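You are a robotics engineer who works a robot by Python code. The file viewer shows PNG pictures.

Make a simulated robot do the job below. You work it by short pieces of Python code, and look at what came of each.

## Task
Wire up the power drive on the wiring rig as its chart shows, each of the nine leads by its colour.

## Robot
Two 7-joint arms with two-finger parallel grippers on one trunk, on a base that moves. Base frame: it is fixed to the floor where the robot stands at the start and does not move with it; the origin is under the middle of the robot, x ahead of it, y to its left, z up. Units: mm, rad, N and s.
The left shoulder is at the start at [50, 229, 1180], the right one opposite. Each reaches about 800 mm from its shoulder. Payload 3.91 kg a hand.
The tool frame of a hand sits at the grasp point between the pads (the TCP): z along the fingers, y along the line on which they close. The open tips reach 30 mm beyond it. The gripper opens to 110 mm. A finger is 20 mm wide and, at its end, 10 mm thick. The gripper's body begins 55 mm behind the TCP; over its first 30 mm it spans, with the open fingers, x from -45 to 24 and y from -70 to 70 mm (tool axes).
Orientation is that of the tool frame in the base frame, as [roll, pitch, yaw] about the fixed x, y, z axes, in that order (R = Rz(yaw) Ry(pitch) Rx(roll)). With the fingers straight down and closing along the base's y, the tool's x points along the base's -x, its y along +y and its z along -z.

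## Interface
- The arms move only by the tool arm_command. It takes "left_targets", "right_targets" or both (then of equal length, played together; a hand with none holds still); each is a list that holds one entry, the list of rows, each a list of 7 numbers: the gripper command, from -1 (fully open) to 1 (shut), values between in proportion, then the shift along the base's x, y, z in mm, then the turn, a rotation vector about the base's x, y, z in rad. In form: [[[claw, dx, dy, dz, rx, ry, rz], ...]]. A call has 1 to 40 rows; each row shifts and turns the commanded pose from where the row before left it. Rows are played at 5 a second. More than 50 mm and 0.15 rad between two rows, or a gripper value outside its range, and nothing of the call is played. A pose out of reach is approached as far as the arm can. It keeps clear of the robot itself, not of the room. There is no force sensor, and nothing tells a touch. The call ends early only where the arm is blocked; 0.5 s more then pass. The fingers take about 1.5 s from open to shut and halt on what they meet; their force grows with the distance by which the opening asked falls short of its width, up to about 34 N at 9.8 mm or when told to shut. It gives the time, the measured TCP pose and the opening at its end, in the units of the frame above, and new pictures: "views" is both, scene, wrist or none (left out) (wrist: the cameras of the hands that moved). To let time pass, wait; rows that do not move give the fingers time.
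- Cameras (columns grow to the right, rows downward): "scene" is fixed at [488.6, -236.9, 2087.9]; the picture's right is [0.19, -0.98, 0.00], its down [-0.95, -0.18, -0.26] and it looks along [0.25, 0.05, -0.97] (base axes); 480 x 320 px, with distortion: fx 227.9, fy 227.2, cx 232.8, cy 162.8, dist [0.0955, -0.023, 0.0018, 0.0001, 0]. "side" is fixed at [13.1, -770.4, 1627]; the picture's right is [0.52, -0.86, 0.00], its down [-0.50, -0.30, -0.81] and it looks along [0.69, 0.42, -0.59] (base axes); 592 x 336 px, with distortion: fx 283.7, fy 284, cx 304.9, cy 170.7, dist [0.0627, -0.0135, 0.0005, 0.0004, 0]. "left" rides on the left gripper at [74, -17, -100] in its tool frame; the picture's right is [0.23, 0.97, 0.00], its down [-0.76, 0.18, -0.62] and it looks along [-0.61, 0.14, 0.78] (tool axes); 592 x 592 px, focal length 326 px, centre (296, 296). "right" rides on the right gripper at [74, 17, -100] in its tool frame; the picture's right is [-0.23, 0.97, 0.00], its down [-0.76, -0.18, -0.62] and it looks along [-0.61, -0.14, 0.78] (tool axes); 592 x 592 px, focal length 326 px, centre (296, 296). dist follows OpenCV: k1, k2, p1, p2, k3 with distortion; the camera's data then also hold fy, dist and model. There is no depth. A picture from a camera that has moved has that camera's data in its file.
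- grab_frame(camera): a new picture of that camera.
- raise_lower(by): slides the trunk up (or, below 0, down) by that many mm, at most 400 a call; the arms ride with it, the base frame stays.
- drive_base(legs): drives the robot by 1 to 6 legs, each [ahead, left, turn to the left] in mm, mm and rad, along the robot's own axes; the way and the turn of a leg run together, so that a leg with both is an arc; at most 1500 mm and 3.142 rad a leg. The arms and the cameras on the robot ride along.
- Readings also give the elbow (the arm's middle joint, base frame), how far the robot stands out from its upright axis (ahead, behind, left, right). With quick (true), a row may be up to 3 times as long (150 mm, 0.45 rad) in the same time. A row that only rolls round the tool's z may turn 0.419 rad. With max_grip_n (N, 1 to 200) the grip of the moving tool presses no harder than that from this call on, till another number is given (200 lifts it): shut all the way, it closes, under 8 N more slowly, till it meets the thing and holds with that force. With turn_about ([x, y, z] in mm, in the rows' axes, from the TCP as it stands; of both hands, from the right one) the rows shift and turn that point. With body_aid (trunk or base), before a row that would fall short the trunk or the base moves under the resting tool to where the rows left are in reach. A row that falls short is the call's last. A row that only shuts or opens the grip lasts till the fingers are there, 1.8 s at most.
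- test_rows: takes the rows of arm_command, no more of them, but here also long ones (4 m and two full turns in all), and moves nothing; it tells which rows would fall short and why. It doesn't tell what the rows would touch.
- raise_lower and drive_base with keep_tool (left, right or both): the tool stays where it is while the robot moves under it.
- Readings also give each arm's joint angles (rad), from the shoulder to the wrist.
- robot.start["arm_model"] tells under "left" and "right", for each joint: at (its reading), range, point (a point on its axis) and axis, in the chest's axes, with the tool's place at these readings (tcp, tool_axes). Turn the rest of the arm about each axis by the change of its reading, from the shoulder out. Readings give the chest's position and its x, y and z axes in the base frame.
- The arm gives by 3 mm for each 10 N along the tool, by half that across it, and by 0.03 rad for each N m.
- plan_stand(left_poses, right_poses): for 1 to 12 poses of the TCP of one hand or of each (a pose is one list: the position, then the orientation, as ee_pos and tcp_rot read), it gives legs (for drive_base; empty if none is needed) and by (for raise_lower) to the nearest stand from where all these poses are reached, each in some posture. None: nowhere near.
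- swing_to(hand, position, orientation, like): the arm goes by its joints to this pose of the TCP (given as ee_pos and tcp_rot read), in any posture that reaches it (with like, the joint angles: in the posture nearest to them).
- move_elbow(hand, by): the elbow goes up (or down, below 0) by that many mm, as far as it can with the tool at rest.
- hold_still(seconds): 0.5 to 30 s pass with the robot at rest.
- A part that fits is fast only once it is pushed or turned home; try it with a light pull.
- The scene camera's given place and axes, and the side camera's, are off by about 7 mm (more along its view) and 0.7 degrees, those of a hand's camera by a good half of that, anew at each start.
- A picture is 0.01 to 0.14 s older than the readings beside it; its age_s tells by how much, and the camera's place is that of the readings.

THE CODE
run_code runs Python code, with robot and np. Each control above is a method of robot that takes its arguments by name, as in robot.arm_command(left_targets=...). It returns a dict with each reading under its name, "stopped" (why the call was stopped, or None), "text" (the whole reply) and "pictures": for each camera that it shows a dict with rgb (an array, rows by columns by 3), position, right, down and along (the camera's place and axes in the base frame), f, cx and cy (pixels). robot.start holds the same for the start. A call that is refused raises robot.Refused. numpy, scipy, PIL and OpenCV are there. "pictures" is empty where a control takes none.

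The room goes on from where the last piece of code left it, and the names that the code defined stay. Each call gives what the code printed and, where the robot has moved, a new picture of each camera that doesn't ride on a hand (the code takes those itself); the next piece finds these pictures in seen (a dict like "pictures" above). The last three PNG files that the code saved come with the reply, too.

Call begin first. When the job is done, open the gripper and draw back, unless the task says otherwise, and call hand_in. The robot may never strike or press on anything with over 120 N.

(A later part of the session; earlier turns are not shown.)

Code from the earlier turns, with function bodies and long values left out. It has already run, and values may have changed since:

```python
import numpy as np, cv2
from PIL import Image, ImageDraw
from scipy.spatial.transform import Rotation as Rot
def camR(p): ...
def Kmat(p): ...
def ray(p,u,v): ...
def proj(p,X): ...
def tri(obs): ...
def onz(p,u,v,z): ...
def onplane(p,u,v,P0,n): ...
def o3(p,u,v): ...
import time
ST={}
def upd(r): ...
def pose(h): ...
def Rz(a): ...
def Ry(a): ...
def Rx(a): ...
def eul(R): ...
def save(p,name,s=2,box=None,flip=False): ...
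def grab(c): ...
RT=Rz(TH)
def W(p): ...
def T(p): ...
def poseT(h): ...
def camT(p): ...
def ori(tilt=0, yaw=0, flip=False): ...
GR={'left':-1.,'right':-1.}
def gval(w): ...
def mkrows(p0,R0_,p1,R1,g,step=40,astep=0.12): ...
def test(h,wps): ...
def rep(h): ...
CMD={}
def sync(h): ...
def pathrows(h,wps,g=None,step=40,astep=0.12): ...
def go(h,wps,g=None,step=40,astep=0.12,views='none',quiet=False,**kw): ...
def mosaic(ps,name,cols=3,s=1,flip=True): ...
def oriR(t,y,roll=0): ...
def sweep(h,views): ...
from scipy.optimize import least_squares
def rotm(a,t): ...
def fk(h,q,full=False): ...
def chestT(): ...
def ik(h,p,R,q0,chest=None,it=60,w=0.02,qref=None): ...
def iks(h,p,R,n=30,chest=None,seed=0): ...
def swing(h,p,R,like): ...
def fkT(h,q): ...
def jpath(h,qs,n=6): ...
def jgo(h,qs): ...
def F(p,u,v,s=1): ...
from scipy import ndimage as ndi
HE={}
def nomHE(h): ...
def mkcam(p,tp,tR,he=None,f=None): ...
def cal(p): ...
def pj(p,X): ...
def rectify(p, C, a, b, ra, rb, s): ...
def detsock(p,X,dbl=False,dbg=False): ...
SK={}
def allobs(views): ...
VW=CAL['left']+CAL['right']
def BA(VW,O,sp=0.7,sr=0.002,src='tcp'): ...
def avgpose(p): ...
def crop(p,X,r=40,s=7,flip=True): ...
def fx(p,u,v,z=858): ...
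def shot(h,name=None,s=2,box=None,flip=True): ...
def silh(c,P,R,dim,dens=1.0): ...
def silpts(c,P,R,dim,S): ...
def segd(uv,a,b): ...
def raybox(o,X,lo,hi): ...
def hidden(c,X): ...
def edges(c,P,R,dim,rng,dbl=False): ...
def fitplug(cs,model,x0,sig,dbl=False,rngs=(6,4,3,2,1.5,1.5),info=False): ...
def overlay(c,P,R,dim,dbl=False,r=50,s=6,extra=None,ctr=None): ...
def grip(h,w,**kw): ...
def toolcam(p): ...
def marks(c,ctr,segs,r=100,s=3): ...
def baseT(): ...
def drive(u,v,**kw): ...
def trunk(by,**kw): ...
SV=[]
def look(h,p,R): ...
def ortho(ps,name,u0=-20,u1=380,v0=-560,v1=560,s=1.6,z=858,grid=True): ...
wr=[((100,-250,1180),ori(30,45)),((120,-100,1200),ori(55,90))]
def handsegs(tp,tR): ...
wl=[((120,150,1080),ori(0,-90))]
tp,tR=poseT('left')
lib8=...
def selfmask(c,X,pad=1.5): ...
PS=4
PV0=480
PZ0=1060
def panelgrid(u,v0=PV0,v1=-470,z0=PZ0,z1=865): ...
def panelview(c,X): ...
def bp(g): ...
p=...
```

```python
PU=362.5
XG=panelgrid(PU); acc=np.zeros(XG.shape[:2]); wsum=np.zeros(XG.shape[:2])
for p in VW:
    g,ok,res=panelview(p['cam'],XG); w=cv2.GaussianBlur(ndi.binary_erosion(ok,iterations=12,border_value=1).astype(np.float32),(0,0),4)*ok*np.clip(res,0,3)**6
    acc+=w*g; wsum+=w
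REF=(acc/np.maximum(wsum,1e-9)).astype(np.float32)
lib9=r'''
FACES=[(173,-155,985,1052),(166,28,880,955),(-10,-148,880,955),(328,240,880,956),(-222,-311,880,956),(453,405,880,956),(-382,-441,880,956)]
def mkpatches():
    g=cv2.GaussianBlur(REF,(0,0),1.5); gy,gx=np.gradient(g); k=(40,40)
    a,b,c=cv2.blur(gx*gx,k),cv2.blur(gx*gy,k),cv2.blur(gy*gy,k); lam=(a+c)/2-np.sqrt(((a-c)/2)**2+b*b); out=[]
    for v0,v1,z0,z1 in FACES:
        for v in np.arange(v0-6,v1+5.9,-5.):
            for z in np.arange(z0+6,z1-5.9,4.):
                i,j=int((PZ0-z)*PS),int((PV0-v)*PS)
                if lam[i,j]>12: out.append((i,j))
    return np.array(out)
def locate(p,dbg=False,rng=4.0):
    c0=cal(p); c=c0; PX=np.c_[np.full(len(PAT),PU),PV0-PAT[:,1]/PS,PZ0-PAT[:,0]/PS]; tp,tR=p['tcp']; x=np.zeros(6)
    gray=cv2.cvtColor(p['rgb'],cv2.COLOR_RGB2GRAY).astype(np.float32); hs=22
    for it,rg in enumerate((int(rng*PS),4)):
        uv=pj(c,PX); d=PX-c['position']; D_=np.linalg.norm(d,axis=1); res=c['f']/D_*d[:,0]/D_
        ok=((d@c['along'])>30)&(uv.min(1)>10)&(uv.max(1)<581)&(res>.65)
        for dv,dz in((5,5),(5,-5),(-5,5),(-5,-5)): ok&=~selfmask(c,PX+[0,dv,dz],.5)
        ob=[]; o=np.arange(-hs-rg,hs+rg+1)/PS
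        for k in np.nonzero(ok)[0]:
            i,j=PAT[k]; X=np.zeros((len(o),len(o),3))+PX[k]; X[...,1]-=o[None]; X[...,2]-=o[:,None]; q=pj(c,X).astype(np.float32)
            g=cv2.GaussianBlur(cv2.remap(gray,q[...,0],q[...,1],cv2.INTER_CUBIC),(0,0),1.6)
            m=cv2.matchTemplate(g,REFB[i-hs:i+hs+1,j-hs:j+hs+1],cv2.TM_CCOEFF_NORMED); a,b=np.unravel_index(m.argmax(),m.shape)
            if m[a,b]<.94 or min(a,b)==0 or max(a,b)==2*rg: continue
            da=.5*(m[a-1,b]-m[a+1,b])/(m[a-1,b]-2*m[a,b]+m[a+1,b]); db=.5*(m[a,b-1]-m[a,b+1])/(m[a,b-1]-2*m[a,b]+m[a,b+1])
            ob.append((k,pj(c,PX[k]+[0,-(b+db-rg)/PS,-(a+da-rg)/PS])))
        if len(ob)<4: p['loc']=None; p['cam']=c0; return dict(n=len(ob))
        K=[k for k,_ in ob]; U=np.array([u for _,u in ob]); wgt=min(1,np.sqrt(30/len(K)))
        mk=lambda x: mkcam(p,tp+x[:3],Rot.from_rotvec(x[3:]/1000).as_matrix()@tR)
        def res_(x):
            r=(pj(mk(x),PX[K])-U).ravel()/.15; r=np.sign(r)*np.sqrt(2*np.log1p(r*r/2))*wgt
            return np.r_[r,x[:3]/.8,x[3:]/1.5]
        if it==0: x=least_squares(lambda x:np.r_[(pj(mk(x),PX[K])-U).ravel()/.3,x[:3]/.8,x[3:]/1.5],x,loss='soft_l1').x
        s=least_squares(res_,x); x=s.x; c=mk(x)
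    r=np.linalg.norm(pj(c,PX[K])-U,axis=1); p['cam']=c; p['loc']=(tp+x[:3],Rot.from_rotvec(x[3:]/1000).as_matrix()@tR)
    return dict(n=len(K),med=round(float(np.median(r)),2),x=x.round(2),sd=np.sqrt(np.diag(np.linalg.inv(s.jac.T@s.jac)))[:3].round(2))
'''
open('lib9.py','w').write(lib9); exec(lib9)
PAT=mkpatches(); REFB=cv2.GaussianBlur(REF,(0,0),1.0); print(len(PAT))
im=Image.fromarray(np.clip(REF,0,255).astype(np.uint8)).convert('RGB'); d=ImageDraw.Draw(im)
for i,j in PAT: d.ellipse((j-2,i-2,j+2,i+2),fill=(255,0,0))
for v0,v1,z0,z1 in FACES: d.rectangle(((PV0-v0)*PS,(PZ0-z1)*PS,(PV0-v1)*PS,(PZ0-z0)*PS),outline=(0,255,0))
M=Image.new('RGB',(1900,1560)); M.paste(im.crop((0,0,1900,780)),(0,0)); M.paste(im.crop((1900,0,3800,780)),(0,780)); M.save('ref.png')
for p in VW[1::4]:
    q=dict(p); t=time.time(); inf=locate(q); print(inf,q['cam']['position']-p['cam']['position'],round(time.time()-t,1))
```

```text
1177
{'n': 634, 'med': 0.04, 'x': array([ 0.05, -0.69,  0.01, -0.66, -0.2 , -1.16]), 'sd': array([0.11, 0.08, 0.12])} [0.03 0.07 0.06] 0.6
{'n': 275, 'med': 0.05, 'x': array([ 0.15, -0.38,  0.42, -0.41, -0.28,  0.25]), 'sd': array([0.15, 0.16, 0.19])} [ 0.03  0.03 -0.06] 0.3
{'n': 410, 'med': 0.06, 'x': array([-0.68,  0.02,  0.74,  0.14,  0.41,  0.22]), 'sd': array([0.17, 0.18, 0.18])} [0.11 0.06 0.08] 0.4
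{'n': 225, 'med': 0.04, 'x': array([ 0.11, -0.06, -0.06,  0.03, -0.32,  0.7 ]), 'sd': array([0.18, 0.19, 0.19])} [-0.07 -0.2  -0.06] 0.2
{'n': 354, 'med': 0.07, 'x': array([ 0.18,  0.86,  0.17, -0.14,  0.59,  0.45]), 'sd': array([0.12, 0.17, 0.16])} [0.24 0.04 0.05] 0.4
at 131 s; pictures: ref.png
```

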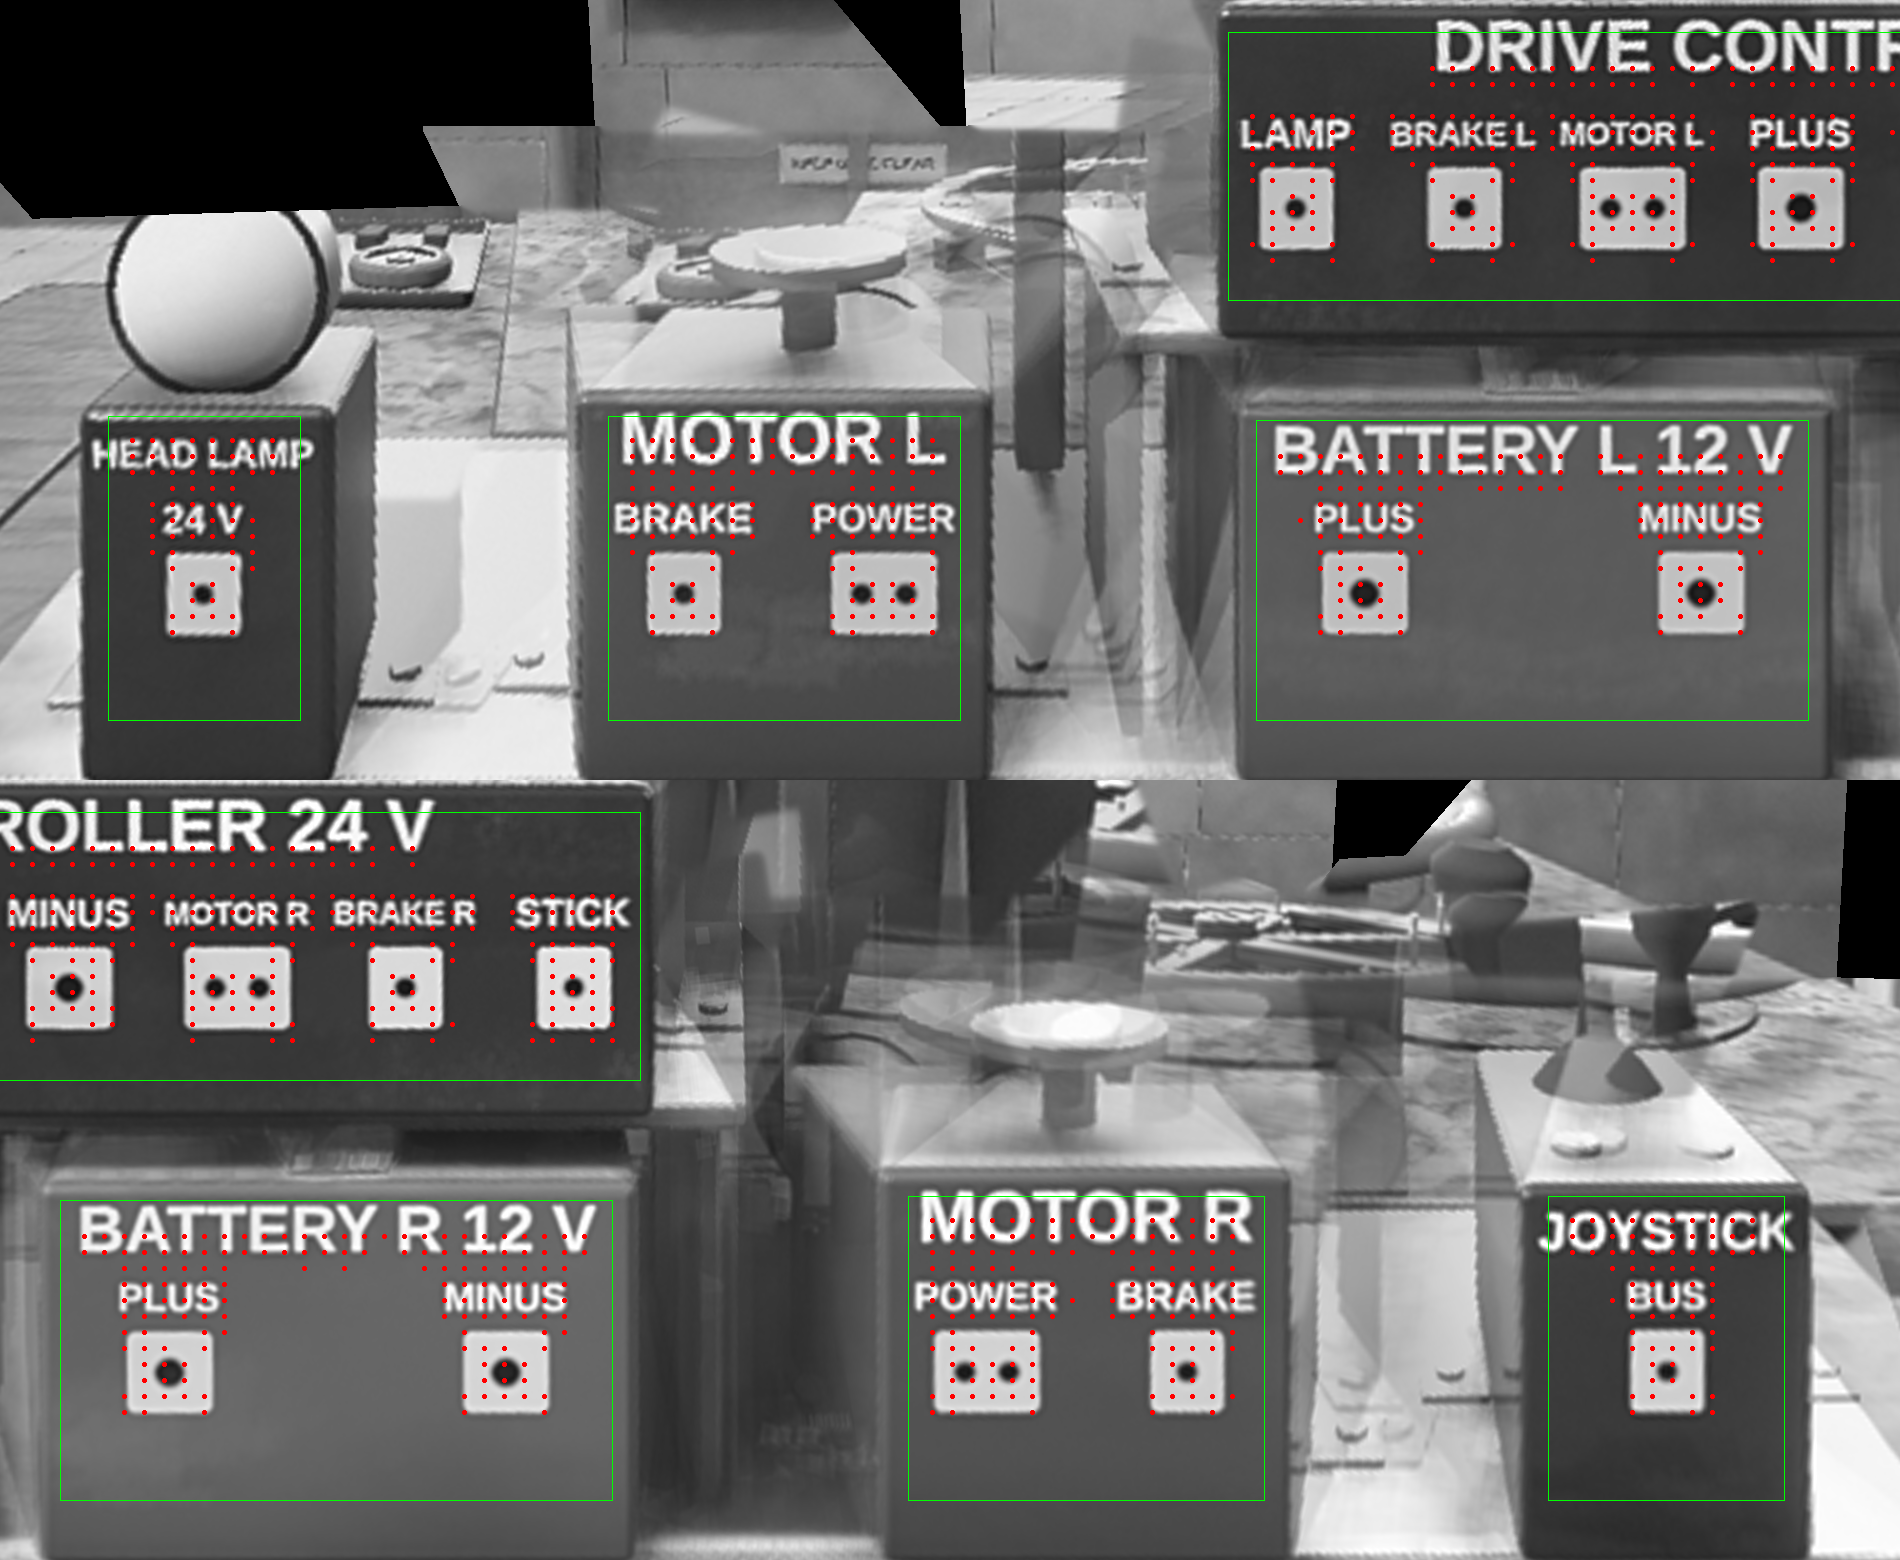

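```python
drive(-306,-100); trunk(-20)
wp=[((230,0,1030),ori(25,0)),((290,-37,960),ori(25,0))]; print(test('left',wp)['text']); go('left',wp); rep('left')
def settle(h,t=0.5): upd(robot.hold_still(seconds=t))
def rel(h,d=(0,0,0),rv=(0,0,0),n=1,**kw):
    p,R=CMD[h]; row=[GR[h]]+[float(x) for x in RT@np.array(d,float)/n]+[float(x) for x in RT@np.array(rv,float)/n]
    r=upd(robot.arm_command(**{h+'_targets':[[row]*n]},views='none',**kw))
    if r.get('stopped'): sync(h); return False
    CMD[h]=(p+np.array(d,float),Rot.from_rotvec(rv).as_matrix()@R); return True
prev=None
for d in [(0,0,0),(0,0,0),(0,.5,0),(0,.5,0),(0,-.5,0),(0,-.5,0),(0,0,.5),(0,0,.5),(0,0,-.5),(0,0,-.5),(5,0,0),(5,0,0),(5,0,0),(-5,0,0),(-10,0,0)]:
    rel('left',d); settle('left'); p=shot('left'); inf=locate(p); L_=p['loc']
    tip=L_[0]+L_[1]@[-30,0,40]
    if prev is not None: print(d,'moved',tip-prev,'loc-cmd',L_[0]-CMD['left'][0],1000*Rot.from_matrix(L_[1]@CMD['left'][1].T).as_rotvec(),inf['n'],inf['x'][:3])
    prev=tip
save(p,'v',2,flip=True)
```

```text
base (array([-307.28, -100.27]), -0.006000000000000005) 132.5
chest [-308.1   -99.32 1129.  ]
every row is in reach
left T [288.22 -35.53 960.7 ] z [ 0.42  0.   -0.91] y [-0.  1.  0.] w 25.6 q [ 1.58  0.35 -1.56  1.39  1.19 -1.37  1.09] elb [  43.  214. 1128.]
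(0, 0, 0) moved [0.06 0.14 0.06] loc-cmd [-1.69  1.28  0.15] [-1.42 -0.9   0.6 ] 211 [-0.34 -0.14 -1.26]
(0, 0.5, 0) moved [-0.02 -0.05 -0.01] loc-cmd [-1.71  0.73  0.14] [-1.43 -0.85  0.5 ] 211 [-0.32 -0.13 -1.27]
(0, 0.5, 0) moved [0.44 0.28 0.05] loc-cmd [-1.24  0.52  0.24] [-1.44  0.2   0.37] 211 [ 0.01 -0.33 -0.37]
(0, -0.5, 0) moved [ 0.43 -0.91 -0.01] loc-cmd [-0.82  0.11  0.22] [-1.49  0.13  0.4 ] 212 [-0.12 -0.13 -0.19]
(0, -0.5, 0) moved [-0.    0.02  0.01] loc-cmd [-0.82  0.62  0.23] [-1.48  0.1   0.41] 212 [-0.12 -0.17 -0.19]
(0, 0, 0.5) moved [0.01 0.03 0.01] loc-cmd [-0.81  0.65 -0.27] [-1.47  0.1   0.47] 212 [-0.15 -0.15 -0.18]
(0, 0, 0.5) moved [ 0.36 -1.01  0.02] loc-cmd [-0.43 -0.35 -0.73] [-1.55  0.55  0.15] 213 [ 0.09  0.03 -0.92]
(0, 0, -0.5) moved [ 0.02  0.12 -0.03] loc-cmd [-0.43 -0.24 -0.29] [-1.5  -0.23  0.37] 213 [ 0.05 -0.06 -1.04]
(0, 0, -0.5) moved [-0.01  0.03 -1.08] loc-cmd [-0.46 -0.2  -0.91] [-1.56 -0.93  0.27] 213 [-0.07 -0.66 -0.55]
(5, 0, 0) moved [ 4.95  0.94 -0.01] loc-cmd [-0.48  0.75 -0.88] [-1.62  0.06  0.02] 215 [-0.33 -0.14 -0.65]
(5, 0, 0) moved [ 5.33 -0.19  0.21] loc-cmd [-0.15  0.54 -0.66] [-1.66  0.33  0.44] 258 [ 0.04 -0.94 -0.39]
(5, 0, 0) moved [ 4.76 -0.69  0.18] loc-cmd [-0.39 -0.14 -0.49] [-1.53  0.07  0.23] 260 [ 0.04 -0.79 -0.69]
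(-5, 0, 0) moved [-4.44  0.46 -0.01] loc-cmd [ 0.17  0.29 -0.51] [-1.39 -0.17  0.6 ] 259 [ 0.59 -0.32 -0.03]
(-10, 0, 0) moved [-10.7   -0.53  -0.23] loc-cmd [-0.53 -0.22 -0.75] [-1.57 -0.38  0.34] 213 [ 0.29 -0.69 -0.4 ]
at 150 s; pictures: scene, side, v.png
```

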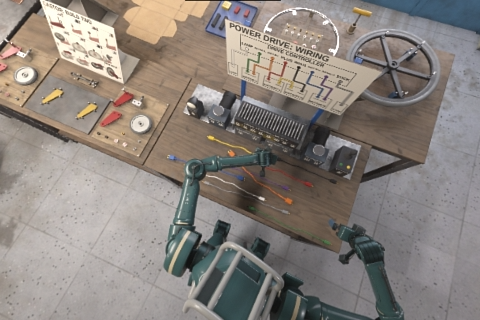

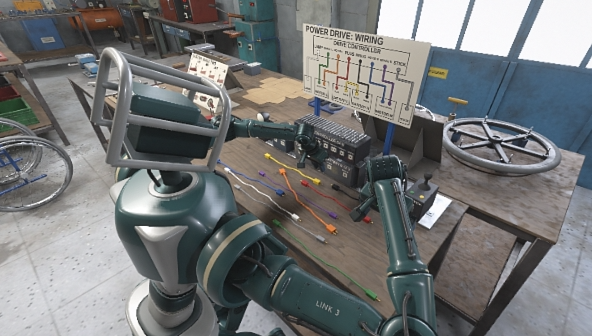

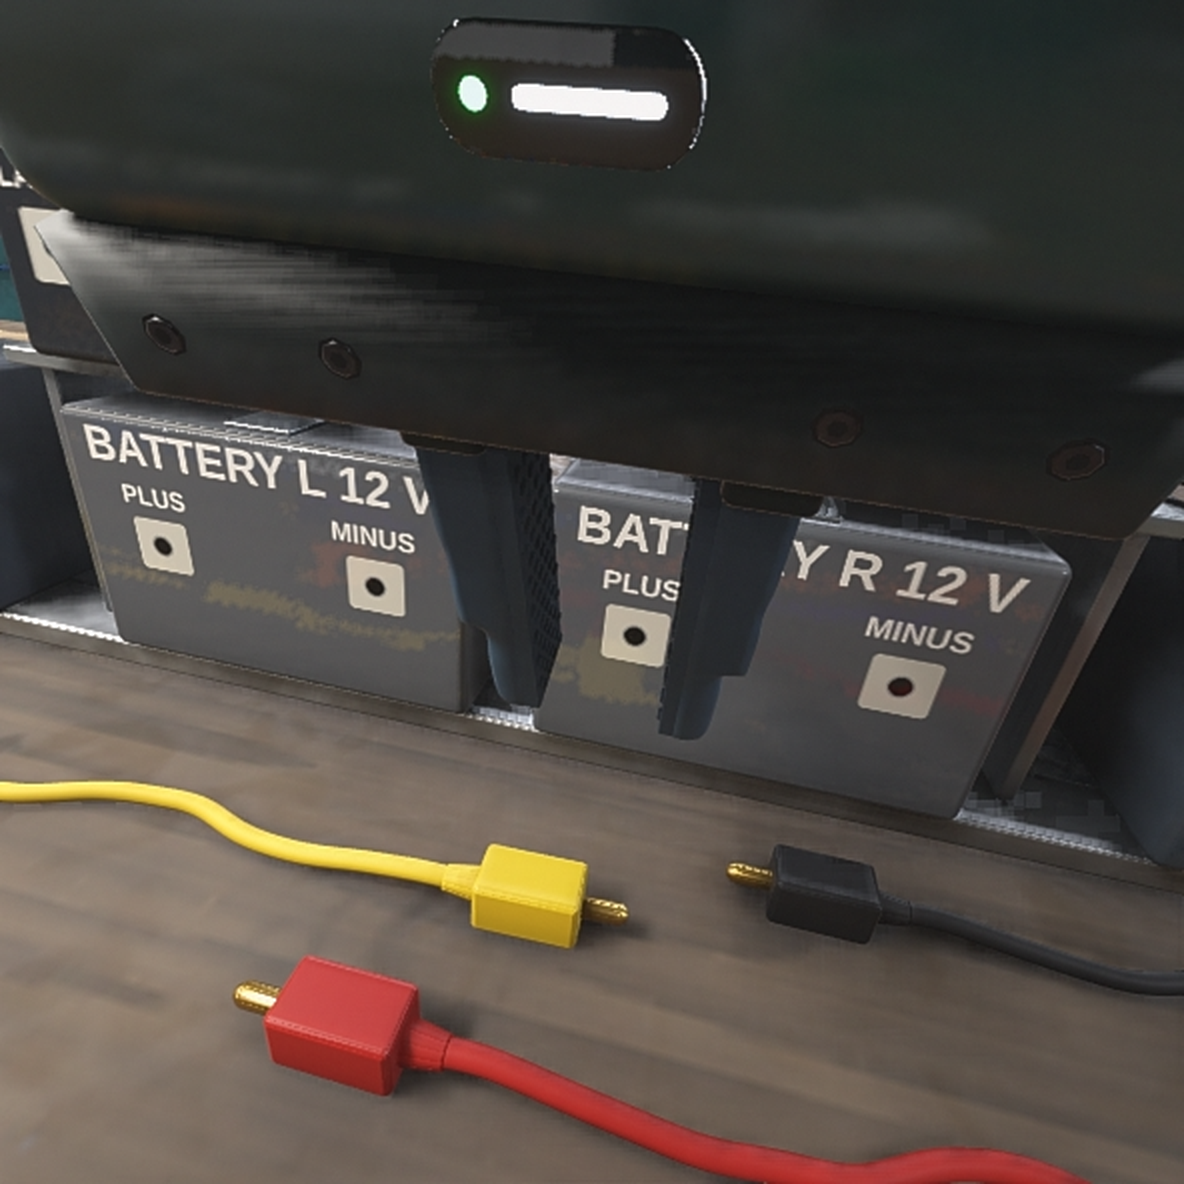

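```python
SV.append(p)
PL={'yellowR':(300,-23,-87),'yellowL':(289,287,90),'redL':(255,8,90),'redR':(256,-302,-90),'blackL':(325,-108,90),'blackR':(325,-417,-90),'orangeL':(248,140,65),'orangeR':(131,-238,-98),'purpleL':(176,197,88),'purpleR':(189,-204,-90),'blueL':(95,438,96),'blueR':(142,40,-87),'whiteL':(84,333,90),'whiteR':(84,-108,-90)}
D0={'yellow':(30,17,16),'red':(30,17,16),'black':(30,17,16),'orange':(30,22,15),'blue':(30,22,15),'purple':(30,14,14),'white':(30,14,14),'grey':(30,14,14),'green':(30,14,14)}
for p in SV: 
    if 'loc' not in p: locate(p)
for nm,(u,v,y) in PL.items():
    col=nm[:-1]; x0=[u,v,850.2+D0[col][2]/2,y,*D0[col]]; dbl=col in('orange','blue')
    mod=lambda x:(x[:3],Rz(np.radians(x[3])),x[4:7])
    cs=[p['cam'] for p in VW+SV if 25<pj(p['cam'],x0[:3]).min() and pj(p['cam'],x0[:3]).max()<567 and 50<(x0[:3]-p['cam']['position'])@p['cam']['along']<450 and not selfmask(p['cam'],np.array([x0[:3]],float))[0]]
    if len(cs)<2: print(nm,'few');continue
    x,inf=fitplug(cs,mod,x0,[5,5,2,10,1,2,2],dbl,rngs=(5,3,2,1.5,1.5)); print(nm,len(cs),x,'bottom',round(x[2]-x[6]/2,2),inf['inl'],inf['n'],inf['med'],inf['sd'][4:])
```

```text
yellowR 11 [299.61 -23.35 858.94 -87.46  29.87  16.91  16.17] bottom 850.85 620 680 0.14 [0.09 0.16 0.18]
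yellowL 8 [287.32 286.88 858.51  92.34  29.87  16.81  16.26] bottom 850.38 359 432 0.14 [0.11 0.16 0.19]
redL 10 [255.16   7.59 858.64  90.04  29.66  16.22  17.47] bottom 849.9 638 759 0.21 [0.07 0.11 0.15]
redR 8 [ 256.03 -302.7   858.86  -89.68   29.58   16.87   16.54] bottom 850.59 391 447 0.17 [0.13 0.13 0.19]
blackL 14 [ 324.84 -106.57  858.56   90.08   29.63   16.31   16.6 ] bottom 850.26 858 877 0.09 [0.07 0.13 0.13]
blackR 7 [ 324.72 -416.88  858.98  -89.78   29.53   16.3    16.39] bottom 850.79 270 303 0.1 [0.14 0.2  0.19]
orangeL 8 [247.78 139.96 857.54  65.31  29.95  21.87  14.52] bottom 850.28 375 456 0.12 [0.12 0.07 0.17]
orangeR 3 [ 130.09 -240.    859.18  -97.43   29.4    21.15   15.99] bottom 851.19 118 163 0.2 [0.31 0.14 0.69]
purpleL 5 [175.55 197.86 856.78  88.79  29.12  13.62  13.99] bottom 849.79 156 215 0.25 [0.37 0.11 0.38]
purpleR 4 [ 187.75 -201.83  859.12  -89.57   29.81   13.03   14.89] bottom 851.68 132 178 0.16 [0.5  0.21 0.53]
blueL 2 [ 94.1  437.69 858.36  97.91  28.71  20.72  16.5 ] bottom 850.11 89 105 0.19 [0.4  0.14 0.77]
blueR 2 [141.88  39.84 856.59 -86.57  29.32  20.52  14.68] bottom 849.25 62 102 0.39 [0.5  0.19 1.54]
whiteL 2 [ 84.22 333.44 860.27  90.08  30.22  14.01  12.95] bottom 853.79 92 93 0.08 [0.51 0.2  1.14]
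whiteR few
at 150 s; pictures: none, as the robot has not moved
```

```python
lib10=r'''
TZ=850.3
DIM={c:(29.8,16.8,16.6) for c in('yellow','red','black')}; DIM.update({c:(29.9,21.9,14.4) for c in('orange','blue')}); DIM.update({c:(29.8,13.9,13.9) for c in('purple','white','grey','green')})
ISD=lambda c:c in('orange','blue')
def boxpts(lo,hi,st=8):
    ax=[np.linspace(a,b,max(2,int((b-a)/st)+1)) for a,b in zip(lo,hi)]; G=np.stack(np.meshgrid(*ax,indexing='ij'),-1).reshape(-1,3)
    return G[((G==np.array(lo))|(G==np.array(hi))).any(1)]
def handpts(h,w):
    cy=-17 if h=='left' else 17
    P={'rail':boxpts((-25,-59,-100),(25,59,-55)),'box':boxpts((-45,-17,-98),(-25,17,-55)),'cam':boxpts((68,cy-20,-138),(108,cy+20,-93)),'wrist':boxpts((-42,-42,-150),(42,42,-100)),'wrist2':boxpts((-52,-52,-230),(52,52,-150))}
    P['fing']=np.concatenate([boxpts((-10,w/2,10),(10,w/2+10,30),4),boxpts((-10,-w/2-10,10),(10,-w/2,30),4),boxpts((-12,w/2,-55),(12,w/2+16,10),5),boxpts((-12,-w/2-16,-55),(12,-w/2,10),5)])
    return P
OBST={'ctl':((362.5,-168,850),(520,186,1075)),'ctl2':((362.5,-178,850),(520,196,978)),'mL':((362.5,232,850),(520,336,962)),'mLd':((380,255,850),(450,313,1003)),'mR':((362.5,-319,850),(520,-215,962)),'mRd':((380,-296,850),(450,-238,1003)),
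 'lamp':((362.5,397,850),(450,461,1020)),'stick':((362.5,-448,850),(480,-376,962)),'stickh':((410,-435,850),(460,-390,1035)),'plate':((359,-495,850),(560,510,858)),'chart':((520,-300,850),(560,310,1430))}
def clear(h,p,R,w):
    out=[]
    for k,Pt in handpts(h,w).items():
        X=p+Pt@R.T
        for n,(lo,hi) in OBST.items():
            d=np.maximum(np.array(lo)-X,X-np.array(hi)); dd=np.where((d<0).all(1),d.max(1),np.linalg.norm(np.maximum(d,0),axis=1)); out.append((round(float(dd.min()),1),k,n))
        if k!='fing': out.append((round(float(X[:,2].min()-TZ),1),k,'table'))
        else: low=round(float(X[:,2].min()-TZ),1)
    return sorted(out)[:2],low
def grasppose(h,col,P,yaw,tilt=25,lean=0,dyaw=0,w=None,xo=-9,hc=2.0):
    w=w or DIM[col][1]+11; Rp=Rz(np.radians(yaw+dyaw)); R=Rp@Rx(np.radians(lean))@ori(tilt,0)
    p=np.array(P,float)+Rp@Rx(np.radians(lean))@[xo,0,-DIM[col][2]/2+hc]-R@[10,0,30]
    low=(p+handpts(h,w)['fing']@R.T)[:,2].min()-TZ
    if low<hc: p=p-R[:,2]*(hc-low)/-R[2,2]
    return p,R
def fittable(ps,col,P,yaw,rngs=(10,6,4,2,1.5),sp=5,sy=10,tiltsd=2.0):
    z=TZ+DIM[col][2]/2
    mod=lambda x:(x[:3],Rz(np.radians(x[3]))@Ry(np.radians(x[4]))@Rx(np.radians(x[5])),DIM[col])
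    x,inf=fitplug([p['cam'] for p in ps],mod,[P[0],P[1],P[2] if len(P)>2 else z,yaw,0,0],[sp,sp,.5,sy,tiltsd,tiltsd/2],ISD(col),rngs=rngs)
    return x,inf,[overlay(p['cam'],*mod(x),ISD(col),r=60,s=5) for p in ps]
def fithand(p,col,Pt,Rt,rngs=(5,3,2,1.5,1.5),sig=(2,.6,2,1.,4,1.)):
    # x: shift in the plug's own axes, then roll, pitch, yaw (deg)
    c=mkcam(p,np.zeros(3),np.eye(3))
    mod=lambda x:(Pt+Rt@x[:3],Rt@Rot.from_rotvec(np.radians(x[3:])).as_matrix(),DIM[col])
    x,inf=fitplug([c],mod,np.zeros(6),sig,ISD(col),rngs=rngs); P,R,_=mod(x)
    return P,R,x,inf,overlay(c,P,R,DIM[col],ISD(col),r=60,s=5)
'''
open('lib10.py','w').write(lib10); exec(lib10)
h='left'; col='yellow'; P=np.array([299.6,-23.35,858.6]); yaw=-87.5
for lean,dy in((0,0),(3,4),(-3,4),(0,8)):
    gp,gR=grasppose(h,col,P,yaw,lean=lean,dyaw=dy); print(lean,dy,gp,clear(h,gp,gR,28))
```

```text
0 0 [299.05 -10.75 883.72] ([(4.5, 'rail', 'ctl'), (4.5, 'rail', 'ctl2')], 2.0)
3 4 [296.74 -10.4  884.92] ([(10.4, 'rail', 'ctl'), (10.4, 'rail', 'ctl2')], 2.0)
-3 4 [299.48 -10.08 884.92] ([(1.4, 'rail', 'ctl'), (1.4, 'rail', 'ctl2')], 2.0)
0 8 [297.3  -10.95 883.72] ([(7.3, 'rail', 'ctl'), (7.3, 'rail', 'ctl2')], 2.0)
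at 150 s; pictures: none, as the robot has not moved
```

```python
lib11=r'''
class Halt(Exception): pass
def pathclear(h,wps,w):
    p,R=CMD[h]; best=(1e9,); low=1e9
    for p1,R1 in wps:
        p1=p if p1 is None else np.array(p1,float); R1=R if R1 is None else R1; rv=Rot.from_matrix(R1@R.T).as_rotvec()
        n=int(max(1,np.linalg.norm(p1-p)/20,np.linalg.norm(rv)/.12))
        for t in (np.arange(n)+1)/n:
            c,l=clear(h,p+(p1-p)*t,Rot.from_rotvec(rv*t).as_matrix()@R,w); best=min(best,c[0]); low=min(low,l)
        p,R=p1,R1
    return best,low
def sgo(h,wps,mc=6,**kw):
    b,low=pathclear(h,wps,ST[h+'_width'])
    if b[0]<mc or low<0.5: raise Halt(f'clearance {b} low {low}')
    t=test(h,wps)['text']
    if 'every row' not in t: raise Halt(t[:400])
    if not go(h,wps,quiet=True,**kw): raise Halt('stopped')
    e=poseT(h)[0]-CMD[h][0]
    if np.linalg.norm(e)>4.5: print('  off by',e)
def snap(h,t=0.5):
    settle(h,t); p=shot(h); p['inf']=locate(p); return p
def now(p): return p['loc'] or p['tcp']
def corr(h,p,tp,tR,n=1,rot=True):
    # move from where the hand is seen to be to (tp,tR)
    a,A=now(p); rv=Rot.from_matrix(tR@A.T).as_rotvec() if rot else np.zeros(3); d=tp-a
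    n=int(max(n,np.ceil(np.linalg.norm(d)/30),np.ceil(np.linalg.norm(rv)/.1)))
    if not rel(h,d,rv,n): raise Halt('stopped')
'''
open('lib11.py','w').write(lib11); exec(lib11)
gp,gR=grasppose(h,col,P,yaw,lean=4,dyaw=4); grip(h,28)
sgo(h,[((230,-20,980),ori(25,0)),((240,-10,960),gR),(gp+[-8,0,35],gR)]); rep(h)
p=snap(h); print(p['inf']); x,inf,ims=fittable([p],col,P,yaw); print(x,inf)
mosaic([p['rgb'],ims[0]],'v',cols=2,s=1.4)
```

```text
left T [287.77 -12.39 921.8 ] z [ 0.1  -0.41 -0.9 ] y [0.99 0.11 0.06] w 28.5 q [ 1.45  0.46 -1.46  1.17  1.71 -1.23 -0.81] elb [  29.  246. 1092.]
{'n': 31, 'med': 0.2, 'x': array([ 0.2 ,  0.39, -1.51, -0.79,  0.64,  1.9 ]), 'sd': array([0.07, 0.04, 0.08])}
[299.67 -23.61 858.66 -87.43   0.62  -0.26] {'n': 87, 'inl': 87, 'med': 0.05, 'sd': array([0.13, 0.37, 0.37, 0.28, 0.76, 0.43])}
at 155 s; pictures: scene, side, v.png
```

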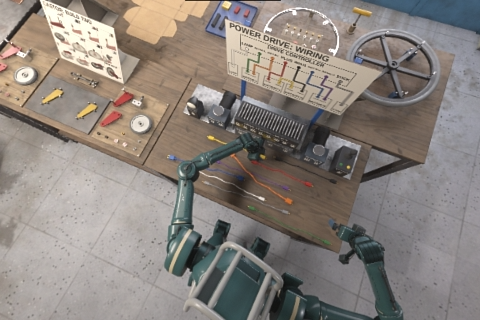

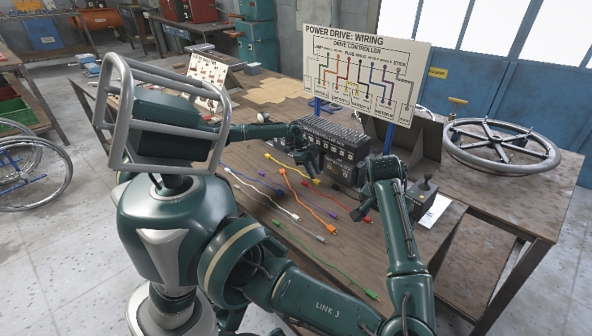

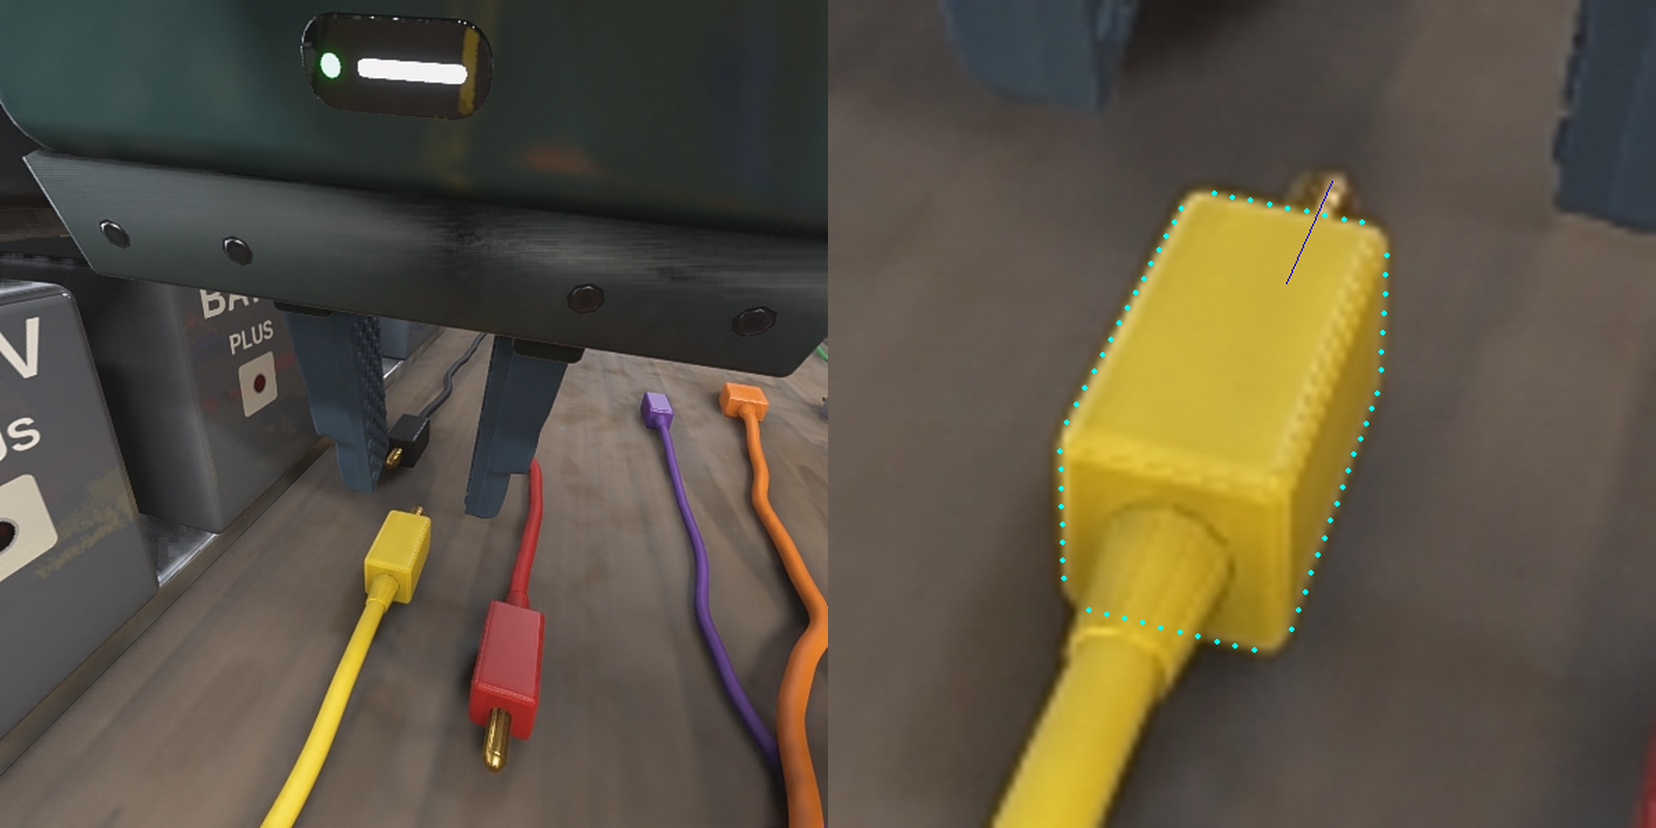

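```python
corr(h,p,gp+[0,0,18],gR,n=2); p=snap(h); corr(h,p,gp+[0,0,1],gR,n=3); p=snap(h); print(now(p)[0]-gp,p['inf'])
x,inf,ims=fittable([p],col,P,yaw,rngs=(4,2,1.5)); print(x,inf)
if np.linalg.norm(now(p)[0]-gp)>1.0: corr(h,p,gp,gR); p=snap(h); print(now(p)[0]-gp)
tp,tR=now(p); Pt=tR.T@(x[:3]-tp); Rt=ori(25,0).T; print('Pt',Pt); Pt[1]=0
print(grip(h,0,max_grip_n=200)); p2=snap(h)
Pt2,Rt2,x2,inf2,im2=fithand(p2,col,Pt,Rt); print(Pt2,x2,inf2)
mosaic([ims[0],im2],'v',cols=2,s=1.4)
```

```text
[0.24 0.98 2.05] {'n': 2}
[299.96 -23.41 859.01 -87.82   0.09  -0.8 ] {'n': 90, 'inl': 90, 'med': 0.06, 'sd': array([0.13, 0.43, 0.31, 0.28, 0.62, 0.47])}
[ 0.   -0.97  0.06]
Pt [-0.19  0.52 29.27]
15.8
[-0.34  0.18 27.65] [-0.55  0.18  1.53 -0.26  1.12 -0.06] {'n': 24, 'inl': 24, 'med': 0.06, 'sd': array([0.83, 0.24, 0.6 , 0.76, 1.04, 0.91])}
at 160 s; pictures: scene, side, v.png
```

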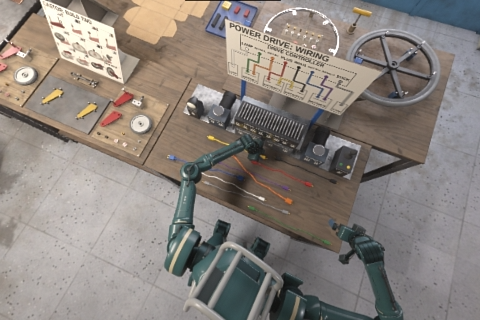

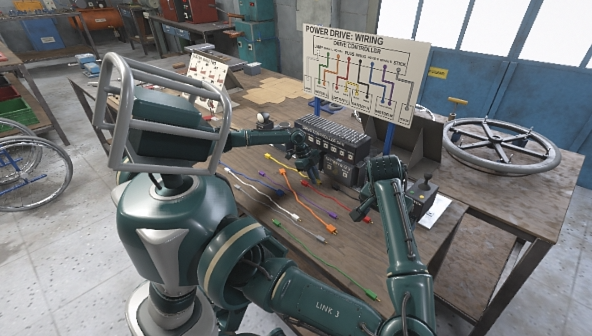

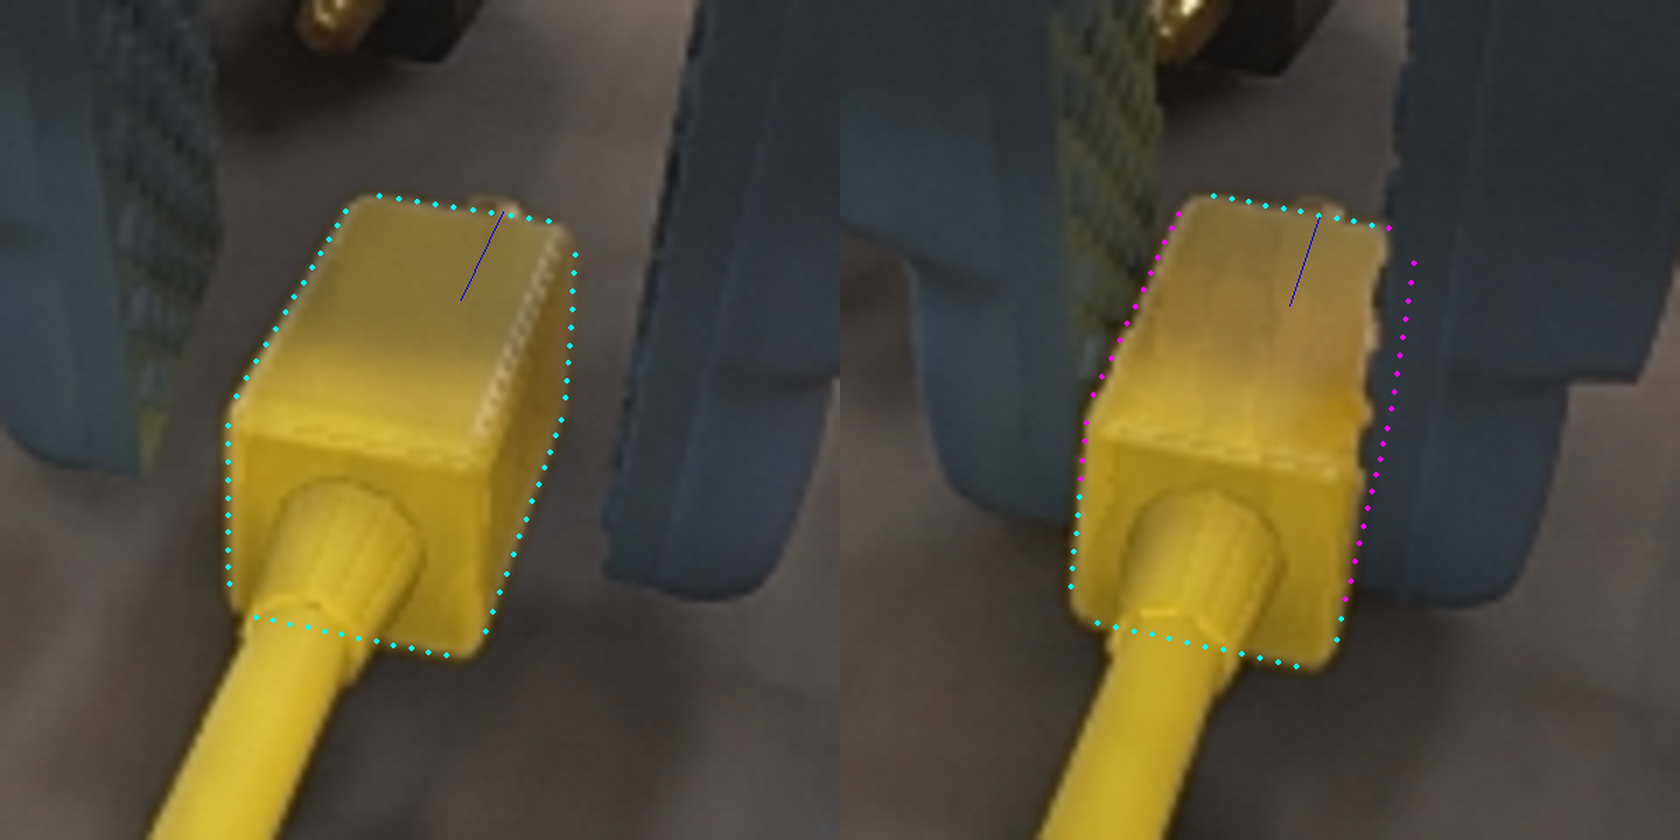

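```python
lib12=r'''
def hidden(c,X):
    t,Rh=HE[c['hand']]; tR=camR(c)@Rh.T; tp=c['position']-tR@t; Xt=(X-tp)@tR; w=c['width']/2
    m=raybox(t,Xt,np.array([-45,-72,-100]),np.array([25,72,-54.]))
    for s in(1,-1):
        inner=w+(1.8 if s*t[1]<w+1 else -0.2)
        y=sorted([s*inner,s*(w+14)]); m|=raybox(t,Xt,np.array([-10.5,y[0],-56]),np.array([10.5,y[1],30.5]))
    return m
def inspose(sock,Pt,Rt,gap):
    # gap: from the plug's front face to the rig's face
    R=Rt.T; return np.array([PU-gap-15,SK[sock][1],SK[sock][2]])-R@Pt,R
def plugerr(p,sock,Pt,Rt):
    tp,tR=now(p); P=tp+tR@Pt; R=tR@Rt; tip=P+R@[15+13,0,0]; fr=P+R@[15,0,0]
    return dict(gap=round(float(PU-fr[0]),2),tip=(tip-SK[sock])[1:].round(2),front=(fr-SK[sock])[1:].round(2),rpy=np.degrees(Rot.from_matrix(R).as_rotvec()).round(1))
'''
open('lib12.py','w').write(lib12); exec(lib12)
Pt2,Rt2,x2,inf2,im2=fithand(p2,col,Pt,Rt); print(Pt2,x2,inf2)
sock='bRp'; ip,iR=inspose(sock,Pt2,Rt2,45); print(ip,clear(h,*inspose(sock,Pt2,Rt2,0),16))
sgo(h,[(gp+[-5,0,30],gR),(gp+[-25,0,50],gR),(ip+[-15,0,5],iR),(ip,iR)],step=20,astep=.08); rep(h)
p=snap(h); print(p['inf'])
Pt3,Rt3,x3,inf3,im3=fithand(p,col,Pt2,Rt2); print(Pt3,x3,inf3); print(plugerr(p,sock,Pt3,Rt3))
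mosaic([p['rgb'],im3],'v',cols=2,s=1.4)
```

```text
[-0.52  0.19 28.  ] [-0.24  0.19  1.29 -0.05  0.71 -0.06] {'n': 53, 'inl': 51, 'med': 0.11, 'sd': array([0.77, 0.14, 0.55, 0.54, 0.92, 0.32])}
[289.89 -37.58 936.98] ([(5.6, 'fing', 'ctl'), (5.6, 'fing', 'ctl2')], 55.3)
left T [290.44 -37.29 938.5 ] z [ 0.43  0.   -0.9 ] y [0. 1. 0.] w 15.8 q [ 1.55  0.34 -1.58  1.39  1.16 -1.33  1.1 ] elb [  40.  215. 1117.]
{'n': 69, 'med': 0.15, 'x': array([-0.6 , -0.33, -0.38,  0.1 ,  0.37,  0.14]), 'sd': array([0.07, 0.07, 0.11])}
[-0.6   0.28 28.36] [ 0.23  0.09 -0.29  0.28 -0.94 -0.55] {'n': 51, 'inl': 49, 'med': 0.14, 'sd': array([1.04, 0.2 , 0.72, 0.61, 1.1 , 0.36])}
{'gap': 44.95, 'tip': array([-0.8 ,  0.87]), 'front': array([-0.58,  0.7 ]), 'rpy': array([ 0.3, -0.8, -0.9])}
at 165 s; pictures: scene, side, v.png
```

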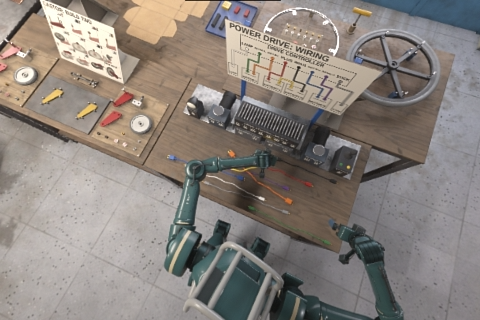

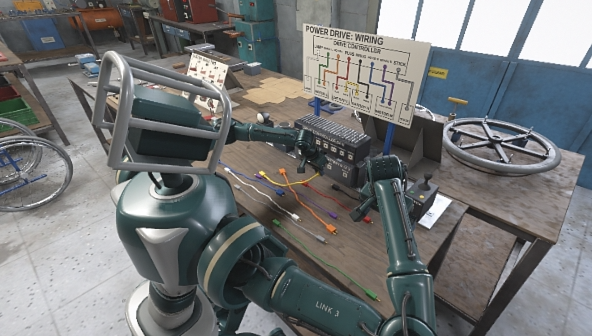

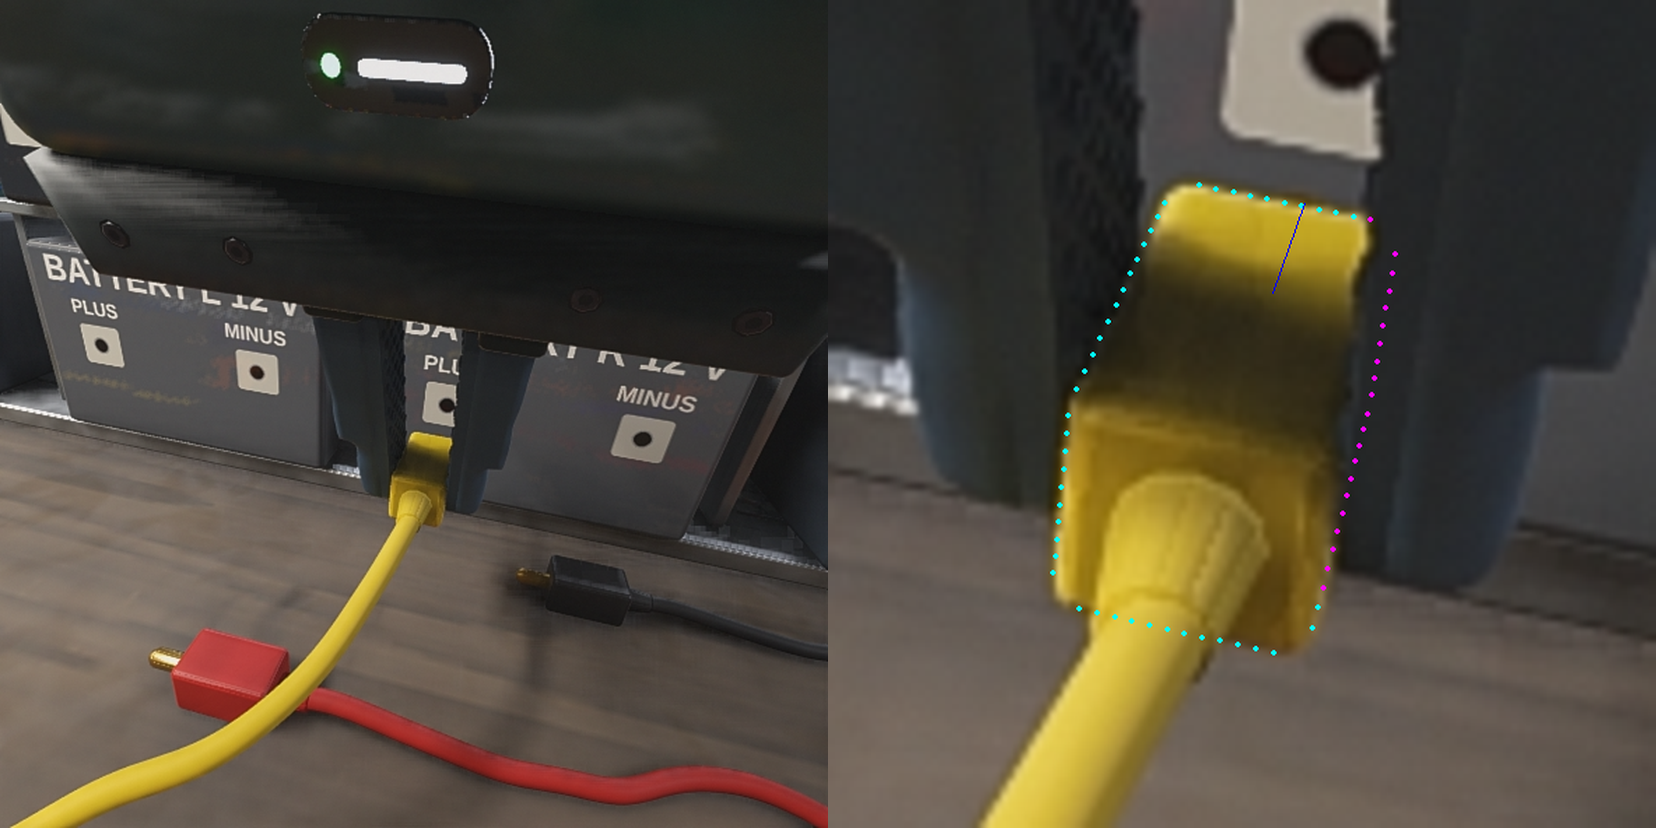

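```python
grip('right',80)
sgo('right',[((180,-300,1050),ori(30,40)),((265,-170,975),ori(38,68))]); rep('right')
pr=snap('right'); print(pr['inf']); p=snap(h)
tp,tR=now(p); Pw=tp+tR@Pt3; Rw=tR@Rt3
def handmask(c,X,tp,tR,w):
    o=(c['position']-tp)@tR; Xt=(X-tp)@tR; m=np.zeros(len(X),bool)
    for s in(1,-1):
        y=sorted([s*(w/2+1),s*(w/2+12)]); m|=raybox(o,Xt,np.array([-11,y[0],-56]),np.array([11,y[1],31]))
    return m
_hid=hidden
def sidefit(pr,p,col,Pt,Rt):
    global hidden
    tp,tR=now(p); Pw=tp+tR@Pt; Rw=tR@Rt
    hidden=lambda c,X:_hid(c,X)|(handmask(c,X,tp,tR,p['width']) if c['hand']!=p['hand'] else False)
    mod=lambda x:(Pw+Rw@x[:3],Rw@Rot.from_rotvec(np.radians(x[3:])).as_matrix(),DIM[col])
    try:
        x,inf=fitplug([pr['cam'],p['cam']],mod,np.zeros(6),(2,.6,2,1,4,1),ISD(col),rngs=(4,2,1.5,1.5)); im=overlay(pr['cam'],*mod(x),ISD(col),r=50,s=6)
    finally: hidden=_hid
    P,R,_=mod(x); return tR.T@(P-tp),tR.T@R,x,inf,im
Pt4,Rt4,x4,inf4,im4=sidefit(pr,p,col,Pt3,Rt3); print(Pt4,x4,inf4); print(plugerr(p,sock,Pt4,Rt4))
mosaic([pr['rgb'],im4],'v',cols=2,s=1.4)
```

```text
right T [ 265.5  -170.07  974.8 ] z [ 0.23  0.57 -0.79] y [-0.93  0.37 -0.  ] w 80.0 q [ 1.51  0.6  -1.48  1.45  1.76 -1.   -0.41] elb [   8. -489. 1110.]
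{'n': 38, 'med': 0.06, 'x': array([ 0.42, -1.01,  0.33,  0.29,  0.02,  0.45]), 'sd': array([0.13, 0.06, 0.12])}
[-0.7   0.3  28.57] [ 0.17  0.02 -0.15 -0.11 -0.26  0.03] {'n': 72, 'inl': 69, 'med': 0.12, 'sd': array([0.22, 0.08, 0.16, 0.55, 0.56, 0.33])}
{'gap': 44.81, 'tip': array([-0.77,  0.85]), 'front': array([-0.56,  0.62]), 'rpy': array([ 0.2, -1. , -0.9])}
at 170 s; pictures: scene, side, v.png
```

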